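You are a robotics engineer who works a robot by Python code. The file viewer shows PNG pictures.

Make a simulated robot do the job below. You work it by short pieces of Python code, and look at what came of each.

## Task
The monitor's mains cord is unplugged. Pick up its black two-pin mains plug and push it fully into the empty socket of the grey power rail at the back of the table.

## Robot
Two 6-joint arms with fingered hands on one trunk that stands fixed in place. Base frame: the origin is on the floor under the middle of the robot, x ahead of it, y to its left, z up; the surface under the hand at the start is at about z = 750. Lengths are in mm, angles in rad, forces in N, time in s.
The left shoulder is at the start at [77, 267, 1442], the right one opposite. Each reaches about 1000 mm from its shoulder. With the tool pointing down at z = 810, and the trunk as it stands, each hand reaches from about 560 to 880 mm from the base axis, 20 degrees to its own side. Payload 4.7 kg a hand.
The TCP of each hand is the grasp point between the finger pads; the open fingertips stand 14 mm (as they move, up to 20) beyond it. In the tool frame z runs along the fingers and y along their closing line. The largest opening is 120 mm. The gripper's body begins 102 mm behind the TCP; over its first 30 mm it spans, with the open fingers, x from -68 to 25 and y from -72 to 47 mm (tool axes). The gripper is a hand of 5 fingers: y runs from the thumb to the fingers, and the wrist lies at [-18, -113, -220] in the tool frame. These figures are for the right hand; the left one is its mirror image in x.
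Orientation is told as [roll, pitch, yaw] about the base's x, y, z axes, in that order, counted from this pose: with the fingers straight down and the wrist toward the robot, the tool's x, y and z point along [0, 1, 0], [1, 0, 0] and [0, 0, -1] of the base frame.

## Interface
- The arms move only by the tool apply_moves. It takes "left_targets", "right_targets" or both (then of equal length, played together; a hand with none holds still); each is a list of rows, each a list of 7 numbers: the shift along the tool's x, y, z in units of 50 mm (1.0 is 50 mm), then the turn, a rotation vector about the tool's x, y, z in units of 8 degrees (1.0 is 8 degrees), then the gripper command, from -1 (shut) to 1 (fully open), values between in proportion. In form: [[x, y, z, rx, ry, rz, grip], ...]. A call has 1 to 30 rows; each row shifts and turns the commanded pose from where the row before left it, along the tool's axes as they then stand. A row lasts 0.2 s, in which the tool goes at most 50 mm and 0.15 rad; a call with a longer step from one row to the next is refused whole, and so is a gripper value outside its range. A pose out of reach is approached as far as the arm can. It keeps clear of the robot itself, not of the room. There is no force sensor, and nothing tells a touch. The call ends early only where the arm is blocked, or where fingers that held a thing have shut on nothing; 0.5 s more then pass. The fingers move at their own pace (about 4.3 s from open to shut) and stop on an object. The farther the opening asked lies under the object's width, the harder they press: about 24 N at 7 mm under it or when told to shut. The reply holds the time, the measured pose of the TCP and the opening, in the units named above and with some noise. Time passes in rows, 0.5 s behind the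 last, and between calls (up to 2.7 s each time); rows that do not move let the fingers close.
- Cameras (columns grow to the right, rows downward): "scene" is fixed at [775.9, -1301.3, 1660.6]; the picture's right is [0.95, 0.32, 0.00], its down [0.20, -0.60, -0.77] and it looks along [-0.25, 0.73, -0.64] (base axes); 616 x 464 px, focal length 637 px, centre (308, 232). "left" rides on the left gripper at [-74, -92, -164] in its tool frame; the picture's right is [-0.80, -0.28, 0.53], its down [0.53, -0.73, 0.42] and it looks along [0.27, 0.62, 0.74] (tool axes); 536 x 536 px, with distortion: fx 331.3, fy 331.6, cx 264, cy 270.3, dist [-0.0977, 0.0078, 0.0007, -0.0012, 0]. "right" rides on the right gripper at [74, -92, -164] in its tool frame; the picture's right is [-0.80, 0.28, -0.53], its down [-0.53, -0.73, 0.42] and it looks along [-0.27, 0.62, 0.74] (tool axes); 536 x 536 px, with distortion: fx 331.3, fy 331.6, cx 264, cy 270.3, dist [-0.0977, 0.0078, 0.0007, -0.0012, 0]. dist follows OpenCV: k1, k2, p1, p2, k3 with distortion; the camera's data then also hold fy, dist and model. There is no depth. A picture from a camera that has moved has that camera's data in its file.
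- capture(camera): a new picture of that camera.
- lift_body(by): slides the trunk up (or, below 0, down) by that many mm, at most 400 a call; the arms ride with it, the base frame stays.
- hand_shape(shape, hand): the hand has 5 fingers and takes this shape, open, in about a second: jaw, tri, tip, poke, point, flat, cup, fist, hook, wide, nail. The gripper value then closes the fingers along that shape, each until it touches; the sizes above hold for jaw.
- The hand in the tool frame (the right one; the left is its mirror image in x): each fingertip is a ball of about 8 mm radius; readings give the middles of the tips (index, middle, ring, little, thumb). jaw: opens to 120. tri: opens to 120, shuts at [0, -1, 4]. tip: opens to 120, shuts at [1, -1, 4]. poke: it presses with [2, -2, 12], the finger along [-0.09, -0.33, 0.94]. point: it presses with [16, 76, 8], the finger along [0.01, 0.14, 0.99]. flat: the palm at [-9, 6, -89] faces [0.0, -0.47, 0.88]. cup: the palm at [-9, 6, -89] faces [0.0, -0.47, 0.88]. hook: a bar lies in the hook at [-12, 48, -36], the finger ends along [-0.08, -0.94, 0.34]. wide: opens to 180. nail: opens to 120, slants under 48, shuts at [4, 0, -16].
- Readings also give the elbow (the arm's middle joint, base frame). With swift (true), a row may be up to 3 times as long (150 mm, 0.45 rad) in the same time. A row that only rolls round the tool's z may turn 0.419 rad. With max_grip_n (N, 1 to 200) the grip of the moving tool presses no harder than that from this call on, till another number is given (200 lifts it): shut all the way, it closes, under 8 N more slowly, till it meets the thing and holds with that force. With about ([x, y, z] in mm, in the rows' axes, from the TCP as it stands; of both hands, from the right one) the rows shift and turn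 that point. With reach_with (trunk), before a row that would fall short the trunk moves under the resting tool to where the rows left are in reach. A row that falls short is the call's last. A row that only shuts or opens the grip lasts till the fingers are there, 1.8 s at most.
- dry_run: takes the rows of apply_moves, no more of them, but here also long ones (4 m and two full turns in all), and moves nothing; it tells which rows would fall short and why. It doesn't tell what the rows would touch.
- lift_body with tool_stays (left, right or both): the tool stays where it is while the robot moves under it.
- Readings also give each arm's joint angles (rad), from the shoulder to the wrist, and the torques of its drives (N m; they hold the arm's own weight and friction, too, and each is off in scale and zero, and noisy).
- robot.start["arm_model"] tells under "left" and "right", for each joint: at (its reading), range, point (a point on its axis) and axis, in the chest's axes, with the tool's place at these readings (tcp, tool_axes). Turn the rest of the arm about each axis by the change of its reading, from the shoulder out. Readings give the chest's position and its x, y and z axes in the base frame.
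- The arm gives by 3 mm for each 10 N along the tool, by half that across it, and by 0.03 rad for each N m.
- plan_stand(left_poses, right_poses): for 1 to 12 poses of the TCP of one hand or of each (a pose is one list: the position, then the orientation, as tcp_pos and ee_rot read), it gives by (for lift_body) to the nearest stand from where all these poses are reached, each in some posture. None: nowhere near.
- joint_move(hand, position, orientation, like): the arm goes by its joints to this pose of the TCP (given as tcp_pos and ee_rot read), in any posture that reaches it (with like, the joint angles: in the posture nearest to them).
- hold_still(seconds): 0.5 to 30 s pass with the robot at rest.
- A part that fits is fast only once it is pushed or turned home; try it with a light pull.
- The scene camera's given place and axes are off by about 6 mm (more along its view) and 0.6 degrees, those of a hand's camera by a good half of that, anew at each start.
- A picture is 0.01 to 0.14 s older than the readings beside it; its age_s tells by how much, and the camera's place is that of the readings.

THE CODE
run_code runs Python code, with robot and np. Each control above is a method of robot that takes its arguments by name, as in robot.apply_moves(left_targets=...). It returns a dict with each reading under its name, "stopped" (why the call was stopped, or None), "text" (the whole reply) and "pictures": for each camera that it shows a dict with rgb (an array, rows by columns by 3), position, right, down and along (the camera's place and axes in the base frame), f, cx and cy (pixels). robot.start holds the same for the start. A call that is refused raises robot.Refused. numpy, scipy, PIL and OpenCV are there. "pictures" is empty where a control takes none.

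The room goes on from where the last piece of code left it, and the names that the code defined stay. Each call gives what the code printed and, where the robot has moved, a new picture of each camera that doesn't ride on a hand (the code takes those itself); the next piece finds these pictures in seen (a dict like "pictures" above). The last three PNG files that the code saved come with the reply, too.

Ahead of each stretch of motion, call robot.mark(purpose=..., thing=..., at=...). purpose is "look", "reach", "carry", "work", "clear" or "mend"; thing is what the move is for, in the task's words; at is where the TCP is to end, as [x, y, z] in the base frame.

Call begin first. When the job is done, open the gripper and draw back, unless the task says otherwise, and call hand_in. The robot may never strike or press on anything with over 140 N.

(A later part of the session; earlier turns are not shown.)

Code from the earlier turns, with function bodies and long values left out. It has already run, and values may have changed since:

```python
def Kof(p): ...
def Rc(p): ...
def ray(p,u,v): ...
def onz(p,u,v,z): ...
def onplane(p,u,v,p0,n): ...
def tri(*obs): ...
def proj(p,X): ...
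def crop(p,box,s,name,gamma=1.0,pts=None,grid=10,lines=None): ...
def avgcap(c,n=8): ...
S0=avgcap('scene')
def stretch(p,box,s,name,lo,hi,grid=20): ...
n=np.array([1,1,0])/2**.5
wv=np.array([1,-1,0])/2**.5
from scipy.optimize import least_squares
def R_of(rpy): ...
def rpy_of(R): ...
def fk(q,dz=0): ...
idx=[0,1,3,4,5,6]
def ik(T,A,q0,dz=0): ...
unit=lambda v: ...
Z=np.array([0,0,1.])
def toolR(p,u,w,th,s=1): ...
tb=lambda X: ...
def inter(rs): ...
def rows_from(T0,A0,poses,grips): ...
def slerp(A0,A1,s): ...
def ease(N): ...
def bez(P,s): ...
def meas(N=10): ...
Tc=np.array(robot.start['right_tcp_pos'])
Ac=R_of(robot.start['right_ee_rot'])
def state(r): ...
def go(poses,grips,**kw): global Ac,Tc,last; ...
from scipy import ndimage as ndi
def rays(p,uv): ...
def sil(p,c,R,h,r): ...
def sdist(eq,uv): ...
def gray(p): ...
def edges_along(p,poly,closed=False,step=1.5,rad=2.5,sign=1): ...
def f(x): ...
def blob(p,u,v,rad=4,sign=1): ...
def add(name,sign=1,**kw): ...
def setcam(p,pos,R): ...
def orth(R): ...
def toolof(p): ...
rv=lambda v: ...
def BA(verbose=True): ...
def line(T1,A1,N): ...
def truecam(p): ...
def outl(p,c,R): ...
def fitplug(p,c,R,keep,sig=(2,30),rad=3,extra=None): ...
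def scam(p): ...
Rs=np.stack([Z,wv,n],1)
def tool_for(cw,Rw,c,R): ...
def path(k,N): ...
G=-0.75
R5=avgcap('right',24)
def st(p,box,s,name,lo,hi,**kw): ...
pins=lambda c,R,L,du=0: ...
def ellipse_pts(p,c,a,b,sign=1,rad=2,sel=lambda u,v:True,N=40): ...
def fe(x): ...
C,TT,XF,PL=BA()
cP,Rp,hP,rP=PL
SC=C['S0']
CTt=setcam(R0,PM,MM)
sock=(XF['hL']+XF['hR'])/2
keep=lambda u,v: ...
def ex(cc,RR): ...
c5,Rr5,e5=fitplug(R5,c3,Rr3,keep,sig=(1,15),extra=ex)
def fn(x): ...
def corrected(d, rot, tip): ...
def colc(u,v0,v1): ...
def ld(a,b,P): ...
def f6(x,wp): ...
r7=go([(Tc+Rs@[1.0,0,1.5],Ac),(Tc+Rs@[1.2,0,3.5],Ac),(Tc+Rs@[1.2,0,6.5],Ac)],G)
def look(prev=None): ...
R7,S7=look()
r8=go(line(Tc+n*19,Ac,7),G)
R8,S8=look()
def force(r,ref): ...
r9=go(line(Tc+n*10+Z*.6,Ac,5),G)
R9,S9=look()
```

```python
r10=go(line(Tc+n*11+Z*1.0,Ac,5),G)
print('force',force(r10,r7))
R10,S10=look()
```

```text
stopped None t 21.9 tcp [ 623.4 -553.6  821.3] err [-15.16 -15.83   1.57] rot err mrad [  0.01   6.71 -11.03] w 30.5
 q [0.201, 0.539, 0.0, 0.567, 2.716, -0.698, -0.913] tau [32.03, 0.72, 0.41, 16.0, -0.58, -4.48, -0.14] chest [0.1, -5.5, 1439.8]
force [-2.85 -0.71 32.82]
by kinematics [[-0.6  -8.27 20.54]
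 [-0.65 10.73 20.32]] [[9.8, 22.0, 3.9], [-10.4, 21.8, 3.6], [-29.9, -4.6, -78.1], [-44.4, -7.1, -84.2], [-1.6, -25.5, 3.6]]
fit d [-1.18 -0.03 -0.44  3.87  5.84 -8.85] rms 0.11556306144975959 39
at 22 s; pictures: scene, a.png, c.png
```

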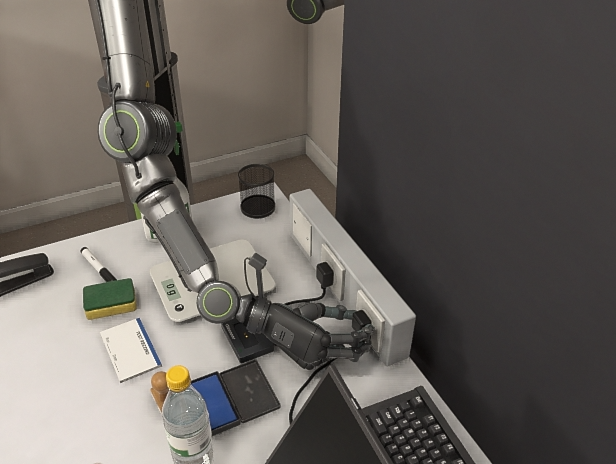

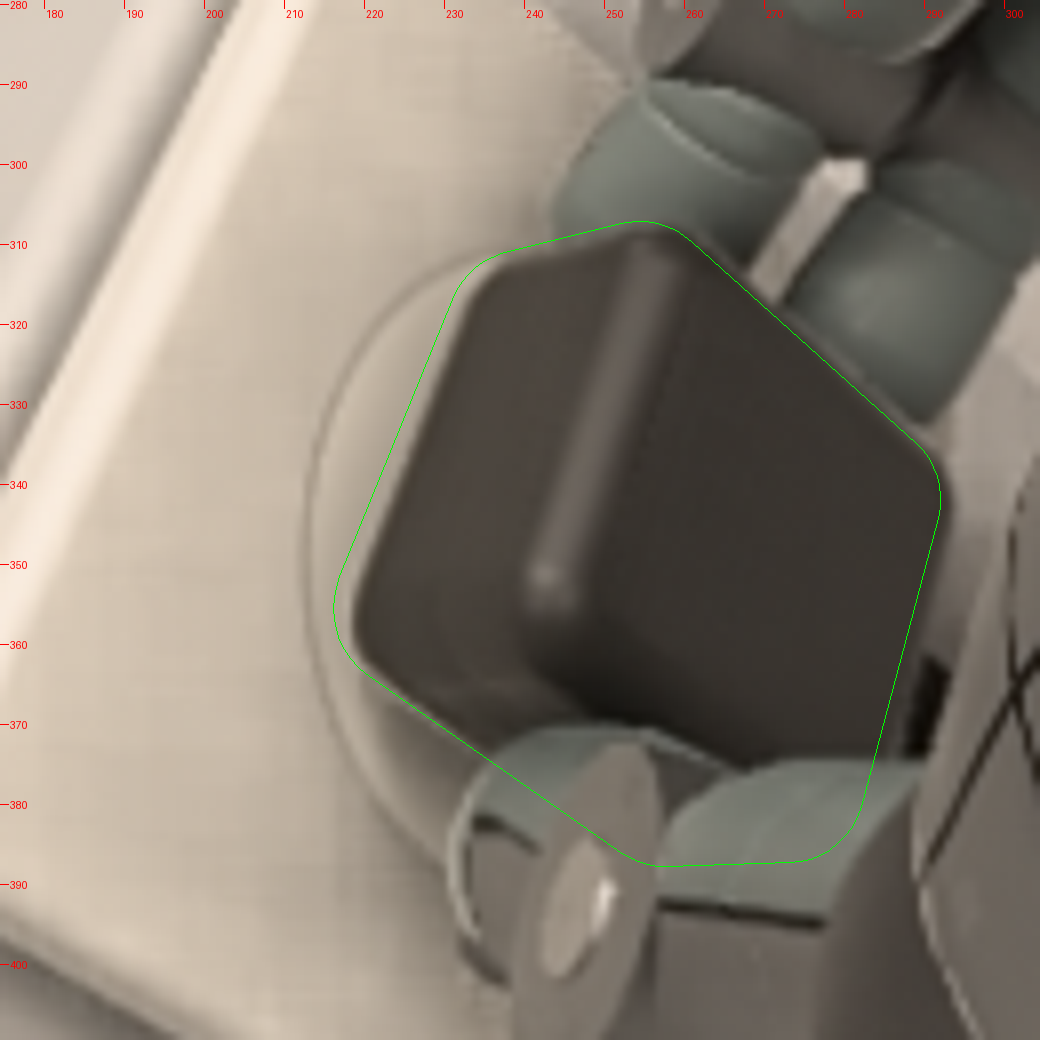

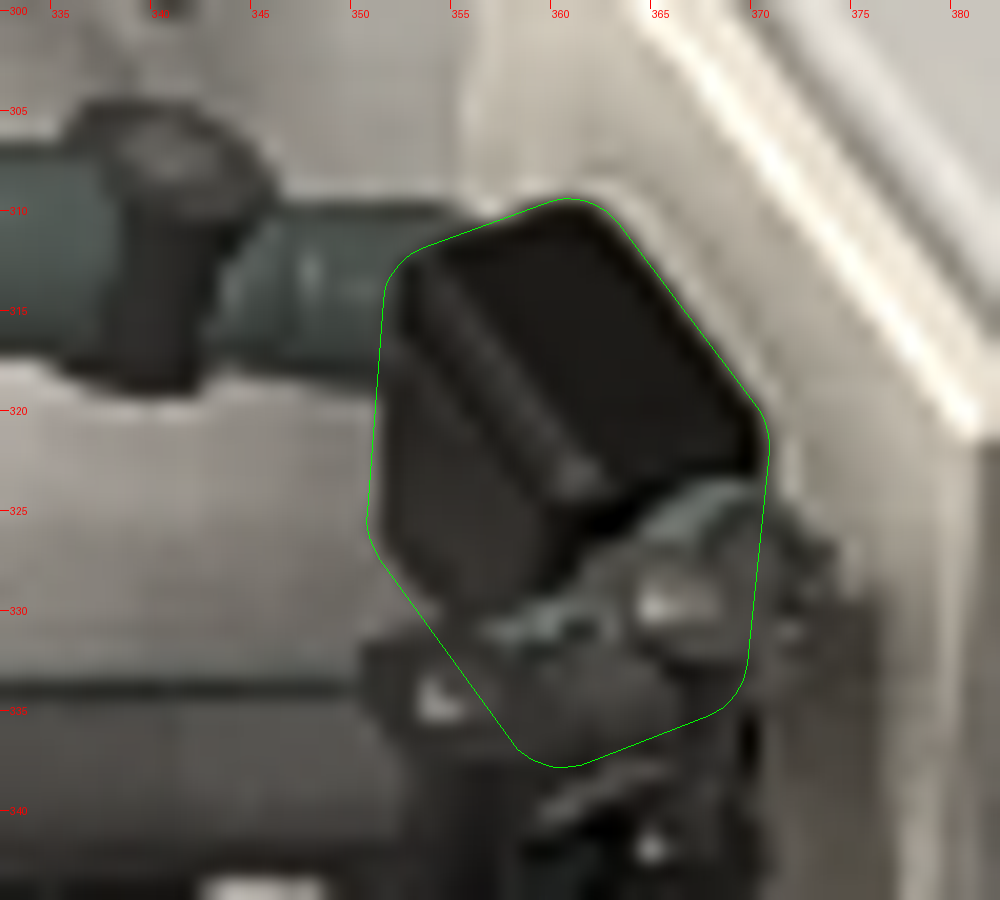

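```python
def ringpts(p,cam,cen,Rr,rad=25,sel=None):
    g=gray(p);out=[];c2=proj(cam,cen)[0]
    for a in np.radians(np.arange(0,360,5)):
        x=proj(cam,cen+Rr@[rad*np.cos(a),rad*np.sin(a),0])[0];d=unit(x-c2);t=np.arange(-3.5,3.5,.1);X=x+t[:,None]*d
        v=ndi.map_coordinates(g,[X[:,1],X[:,0]],order=3)
        if v.min()<90: continue
        v=v-np.linspace(v[0],v[-1],len(v));i=v.argmin()
        if v[i]<-8: out.append(X[i])
    return np.array(out)
rp=ringpts(R5,C['R5'],sock,Rs);X=np.array([(onplane(C['R5'],*x,sock,n)-sock)@Rs for x in rp])
s=least_squares(lambda x:np.hypot(X[:,0]-x[0],X[:,1]-x[1])-x[2],[0,0,25],loss='soft_l1',f_scale=.1);print('ring',len(rp),s.x,s.fun.std());RR_=s.x[2]
rp=ringpts(R5,C['R5'],sock,Rs,RR_);X=np.array([(onplane(C['R5'],*x,sock,n)-sock)@Rs for x in rp])
s=least_squares(lambda x:np.hypot(X[:,0]-x[0],X[:,1]-x[1])-x[2],[0,0,25],loss='soft_l1',f_scale=.1);print('ring',len(rp),s.x,s.fun.std());RR_=s.x[2]
def gap_hand(p,c=None,R=None,kp=None):
    cc,RR,_=fitplug(p,c5 if c is None else c,Rr5 if R is None else R,kp or keep,sig=(1.5,30),rad=4)
    T,A=toolof(p);Rt=A.T@Rs
    rp=ringpts(p,CTt,A.T@(sock-T),Rt,RR_)
    def f(x):
        cen=cc+RR@[0,0,hP[2]]+Rt@x
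        X=np.array([(onplane(CTt,*u,cen,Rt[:,2])-cen)@Rt for u in rp]);return np.r_[(np.hypot(X[:,0],X[:,1])-RR_)/.15,x[:2]/.2]
    s=least_squares(f,[0,0,0.],loss='soft_l1');return len(rp),s.x
for p in [R7,R8,R9,R10]: print('gap',gap_hand(p))
e=np.r_[edges_along(S10,[(354,329.5),(351.3,326),(351.5,320)],rad=2),edges_along(S10,[(357,310.5),(361,309.3),(363,310.5),(370.5,320.5)],rad=2)]
s=least_squares(lambda x:np.r_[sdist(sil(SC,sock+Rs@x[:3]-n*hP[2],Rs,hP,rP)[1],e)-x[3],x[:2]*2],np.zeros(4));print('scene',s.x)
```

```text
ring 51 [-0.1   0.12 24.84] 0.07010541478580032
ring 51 [-0.09  0.11 24.83] 0.07545382843141578
fit d [-0.1   0.13  0.15  2.84 -5.81 -0.59] rms 0.14446652747392583 41
gap (40, array([-0.21, -0.5 , 15.97]))
fit d [-0.18  0.34 -0.15  4.85 19.04  0.68] rms 0.12816009953086033 38
gap (34, array([ 0.06, -0.44,  5.33]))
fit d [-0.69  0.4  -0.26  0.   11.1  -4.72] rms 0.11089881294078421 39
gap (33, array([-0.02, -0.38,  3.94]))
fit d [-1.17 -0.04 -0.47  3.41  6.64 -9.54] rms 0.117260918417718 39
gap (28, array([ 0.05, -0.21, -0.25]))
scene [ 0.04 -0.05  0.56 -0.19]
at 22 s; pictures: none, as the robot has not moved
```

```python
T1=Tc-n*26-Z*1.2
robot.mark(purpose='work',thing='mains plug, light pull to check',at=T1.tolist())
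r11=go(line(T1,Ac,6),G)
print('force',force(r11,r7))
R11,S11=look();print('gap',gap_hand(R11))
```

```text
stopped None t 23.4 tcp [ 620.8 -554.2  821.2] err [0.62 1.96 2.67] rot err mrad [ 0.74 -5.3   1.88] w 29.2
 q [0.211, 0.546, 0.0, 0.518, 2.737, -0.754, -0.934] tau [11.82, 22.77, -0.1, 5.31, 1.76, -1.25, -0.04] chest [5.5, -3.0, 1440.6]
force [ 3.42 -0.47 -6.02]
by kinematics [[-0.06 -8.8  18.79]
 [ 0.03 10.2  18.8 ]] [[9.8, 22.0, 3.9], [-10.4, 22.3, 4.1], [-29.9, -4.6, -78.1], [-44.4, -7.1, -84.2], [-0.4, -26.2, 3.5]]
fit d [-0.28  0.23  0.89 -2.75  6.69 -0.38] rms 0.10500557292281353 38
fit d [-0.28  0.23  0.89 -2.75  6.69 -0.38] rms 0.10500557292281353 38
gap (27, array([ 0.03, -0.31, -0.51]))
at 23 s; pictures: scene, a.png, c.png
```

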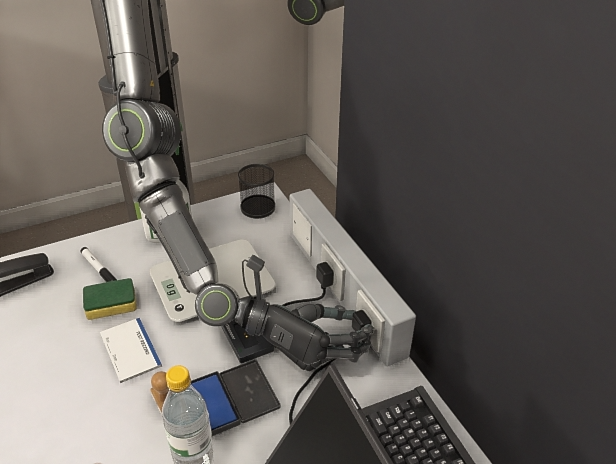

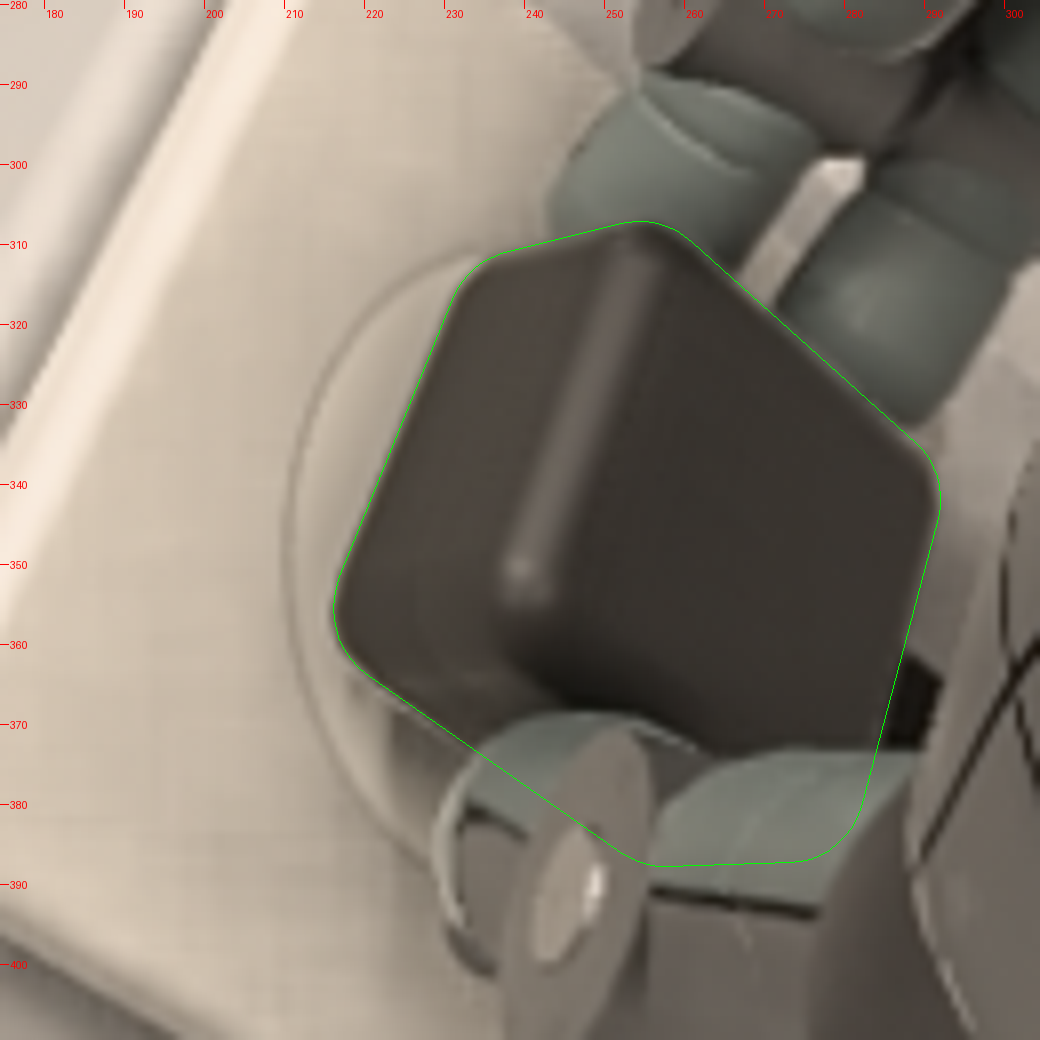

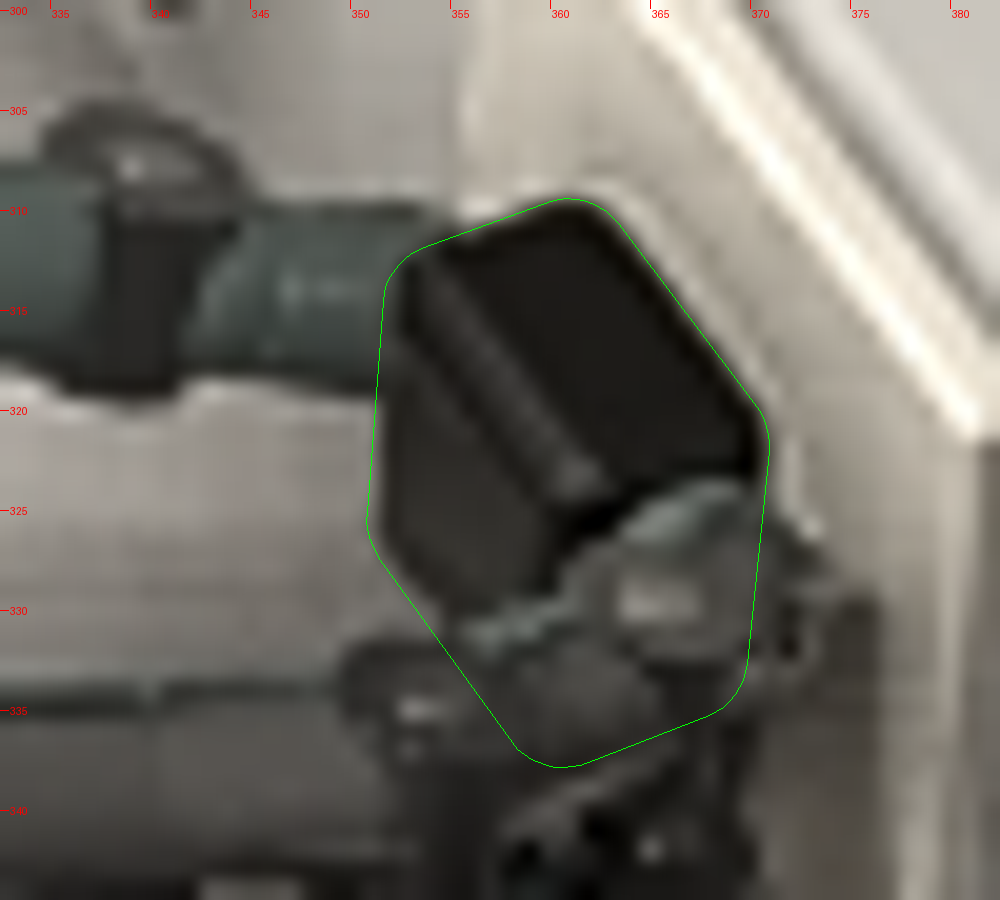

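```python
T1=Tc-n*75+Z*110-wv*10
ps=[(bez([Tc,Tc-n*40+Z*20,T1],s),Ac) for s in ease(9)]
gs=list(np.linspace(0.1,1,9))
d=robot.dry_run(right_targets=rows_from(Tc,Ac,ps,gs));print(d['text'])
q=np.array(r11['right_joint angles'])
for T,A in ps:
    q,e=ik(T,A,q);pts=fk(q)[2];print(q,tb(pts[3]),tb(pts[5]))
if d['text'].startswith('every'):
    robot.mark(purpose='clear',thing='black two-pin mains plug',at=T1.tolist())
    r12=go([(Tc,Ac)],-0.1)
    if r12['right_grip_width']>45:
        r13=go(ps,gs)
        R13=avgcap('right');S13=avgcap('scene')
        crop(R13,(0,0,536,536),2,'a.png',0.8,grid=0)
        crop(S13,(300,250,420,380),8,'c.png',0.7,lines=outl(SC,sock-n*hP[2],Rs)+outl(SC,sock-n*hP[2]-140*wv,Rs))
        crop(np.clip(np.abs(S13['rgb']-S0['rgb'])*3,0,255),(0,0,616,464),2,'b.png',grid=0)
```

```text
every row is in reach
right fingertips at the last pose, as now bent (base frame): [[579.0, -613.0, 939.0], [575.0, -618.0, 919.0], [496.0, -658.0, 925.0], [488.0, -664.0, 913.0], [542.0, -582.0, 930.0]]
[ 0.23  0.55  0.    0.48  2.73 -0.77 -0.93] [-201.  484. 1094.] [-176.  720.  868.]
[ 0.19  0.56  0.    0.54  2.72 -0.74 -0.91] [-216.  478. 1093.] [-184.  719.  874.]
[ 0.15  0.58  0.    0.63  2.71 -0.71 -0.86] [-236.  470. 1093.] [-195.  719.  884.]
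[ 0.1   0.6   0.    0.73  2.7  -0.66 -0.82] [-256.  462. 1094.] [-205.  718.  896.]
[ 0.05  0.63  0.    0.82  2.69 -0.62 -0.77] [-278.  455. 1098.] [-215.  716.  911.]
[ 0.01  0.66  0.    0.92  2.68 -0.58 -0.72] [-300.  448. 1103.] [-225.  715.  928.]
[-0.04  0.69  0.    1.02  2.68 -0.53 -0.67] [-322.  442. 1111.] [-235.  713.  948.]
[-0.08  0.72  0.    1.1   2.67 -0.49 -0.62] [-340.  438. 1120.] [-243.  711.  966.]
[-0.1   0.74  0.    1.14  2.67 -0.47 -0.6 ] [-349.  437. 1125.] [-246.  710.  976.]
stopped None t 25.3 tcp [ 620.2 -557.3  822. ] err [ 0.02 -1.14  3.47] rot err mrad [ 2.16 -5.3   3.87] w 53.3
 q [0.213, 0.55, 0.0, 0.517, 2.731, -0.757, -0.929] tau [12.72, 18.6, -0.43, 5.71, 0.89, -1.29, -0.13] chest [4.4, -1.2, 1440.3]
stopped None t 28.0 tcp [ 557.1 -603.2  932.7] err [-2.97 -1.08  4.17] rot err mrad [ 2.16 -5.3   3.87] w 114.8
 q [-0.117, 0.752, 0.0, 1.162, 2.691, -0.471, -0.609] tau [7.76, 20.76, 0.06, 5.43, 0.77, -0.83, -0.11] chest [3.7, -2.8, 1439.5]
at 28 s; pictures: scene, a.png, c.png, b.png
```

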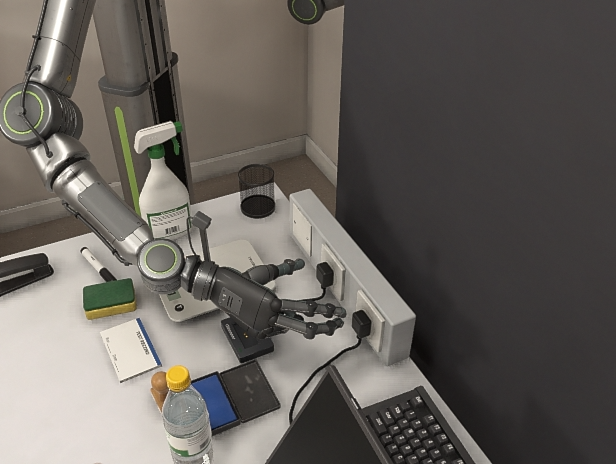

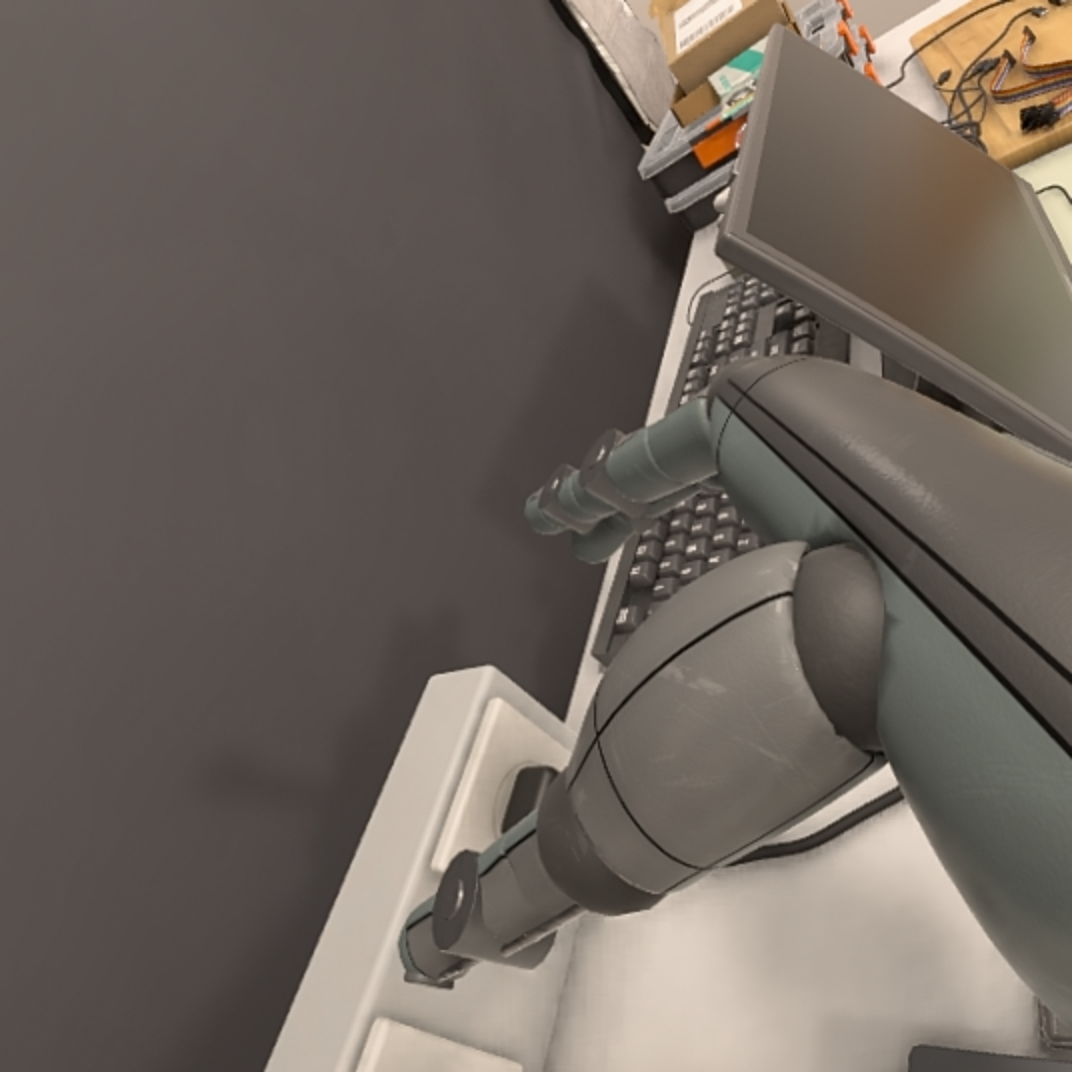

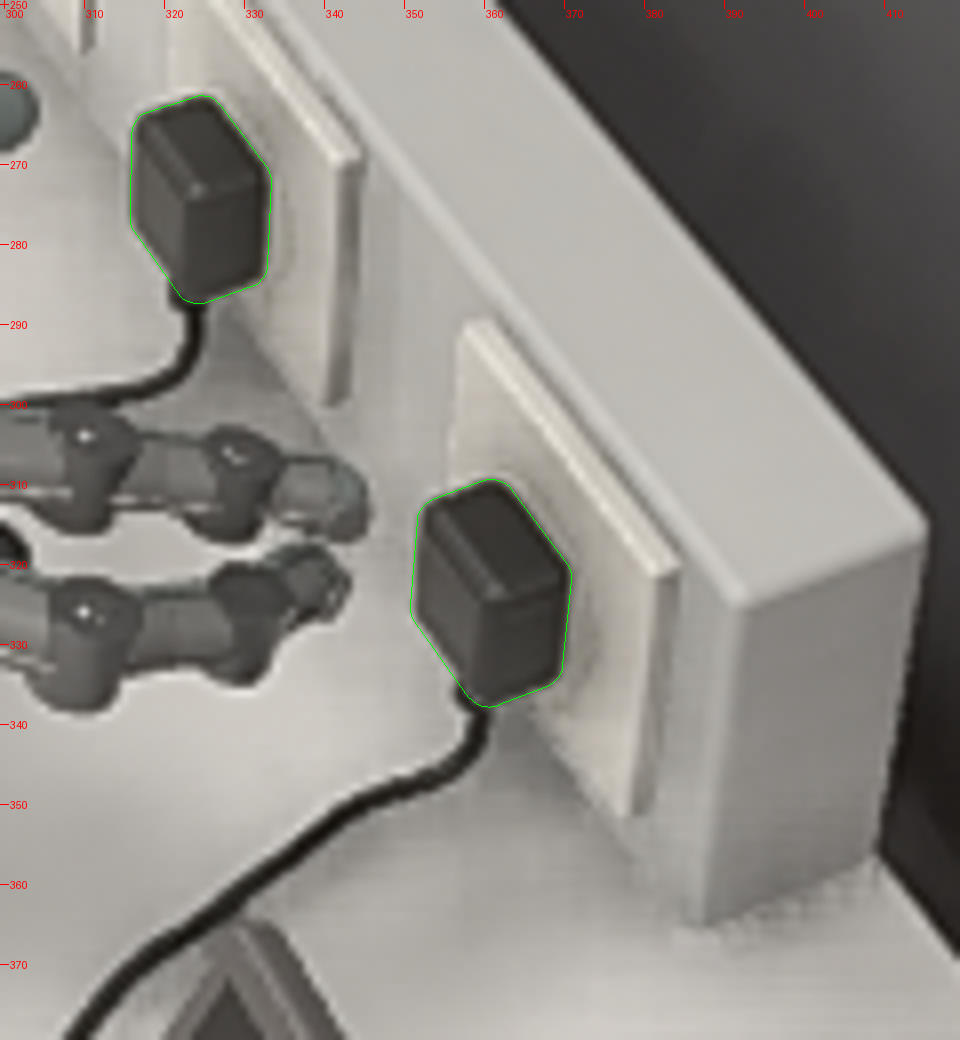

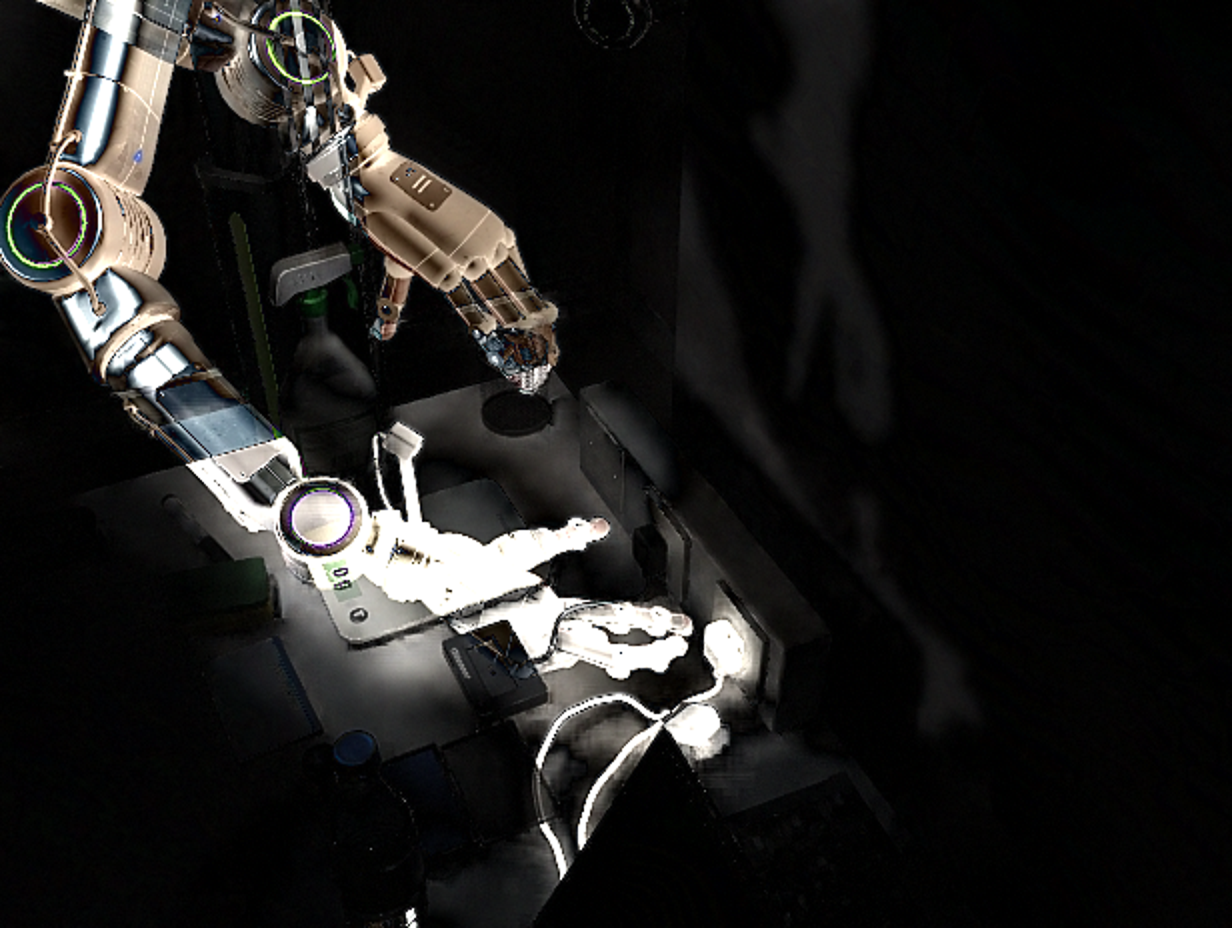

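Request:
hand_in()

```text
Handed in.
```

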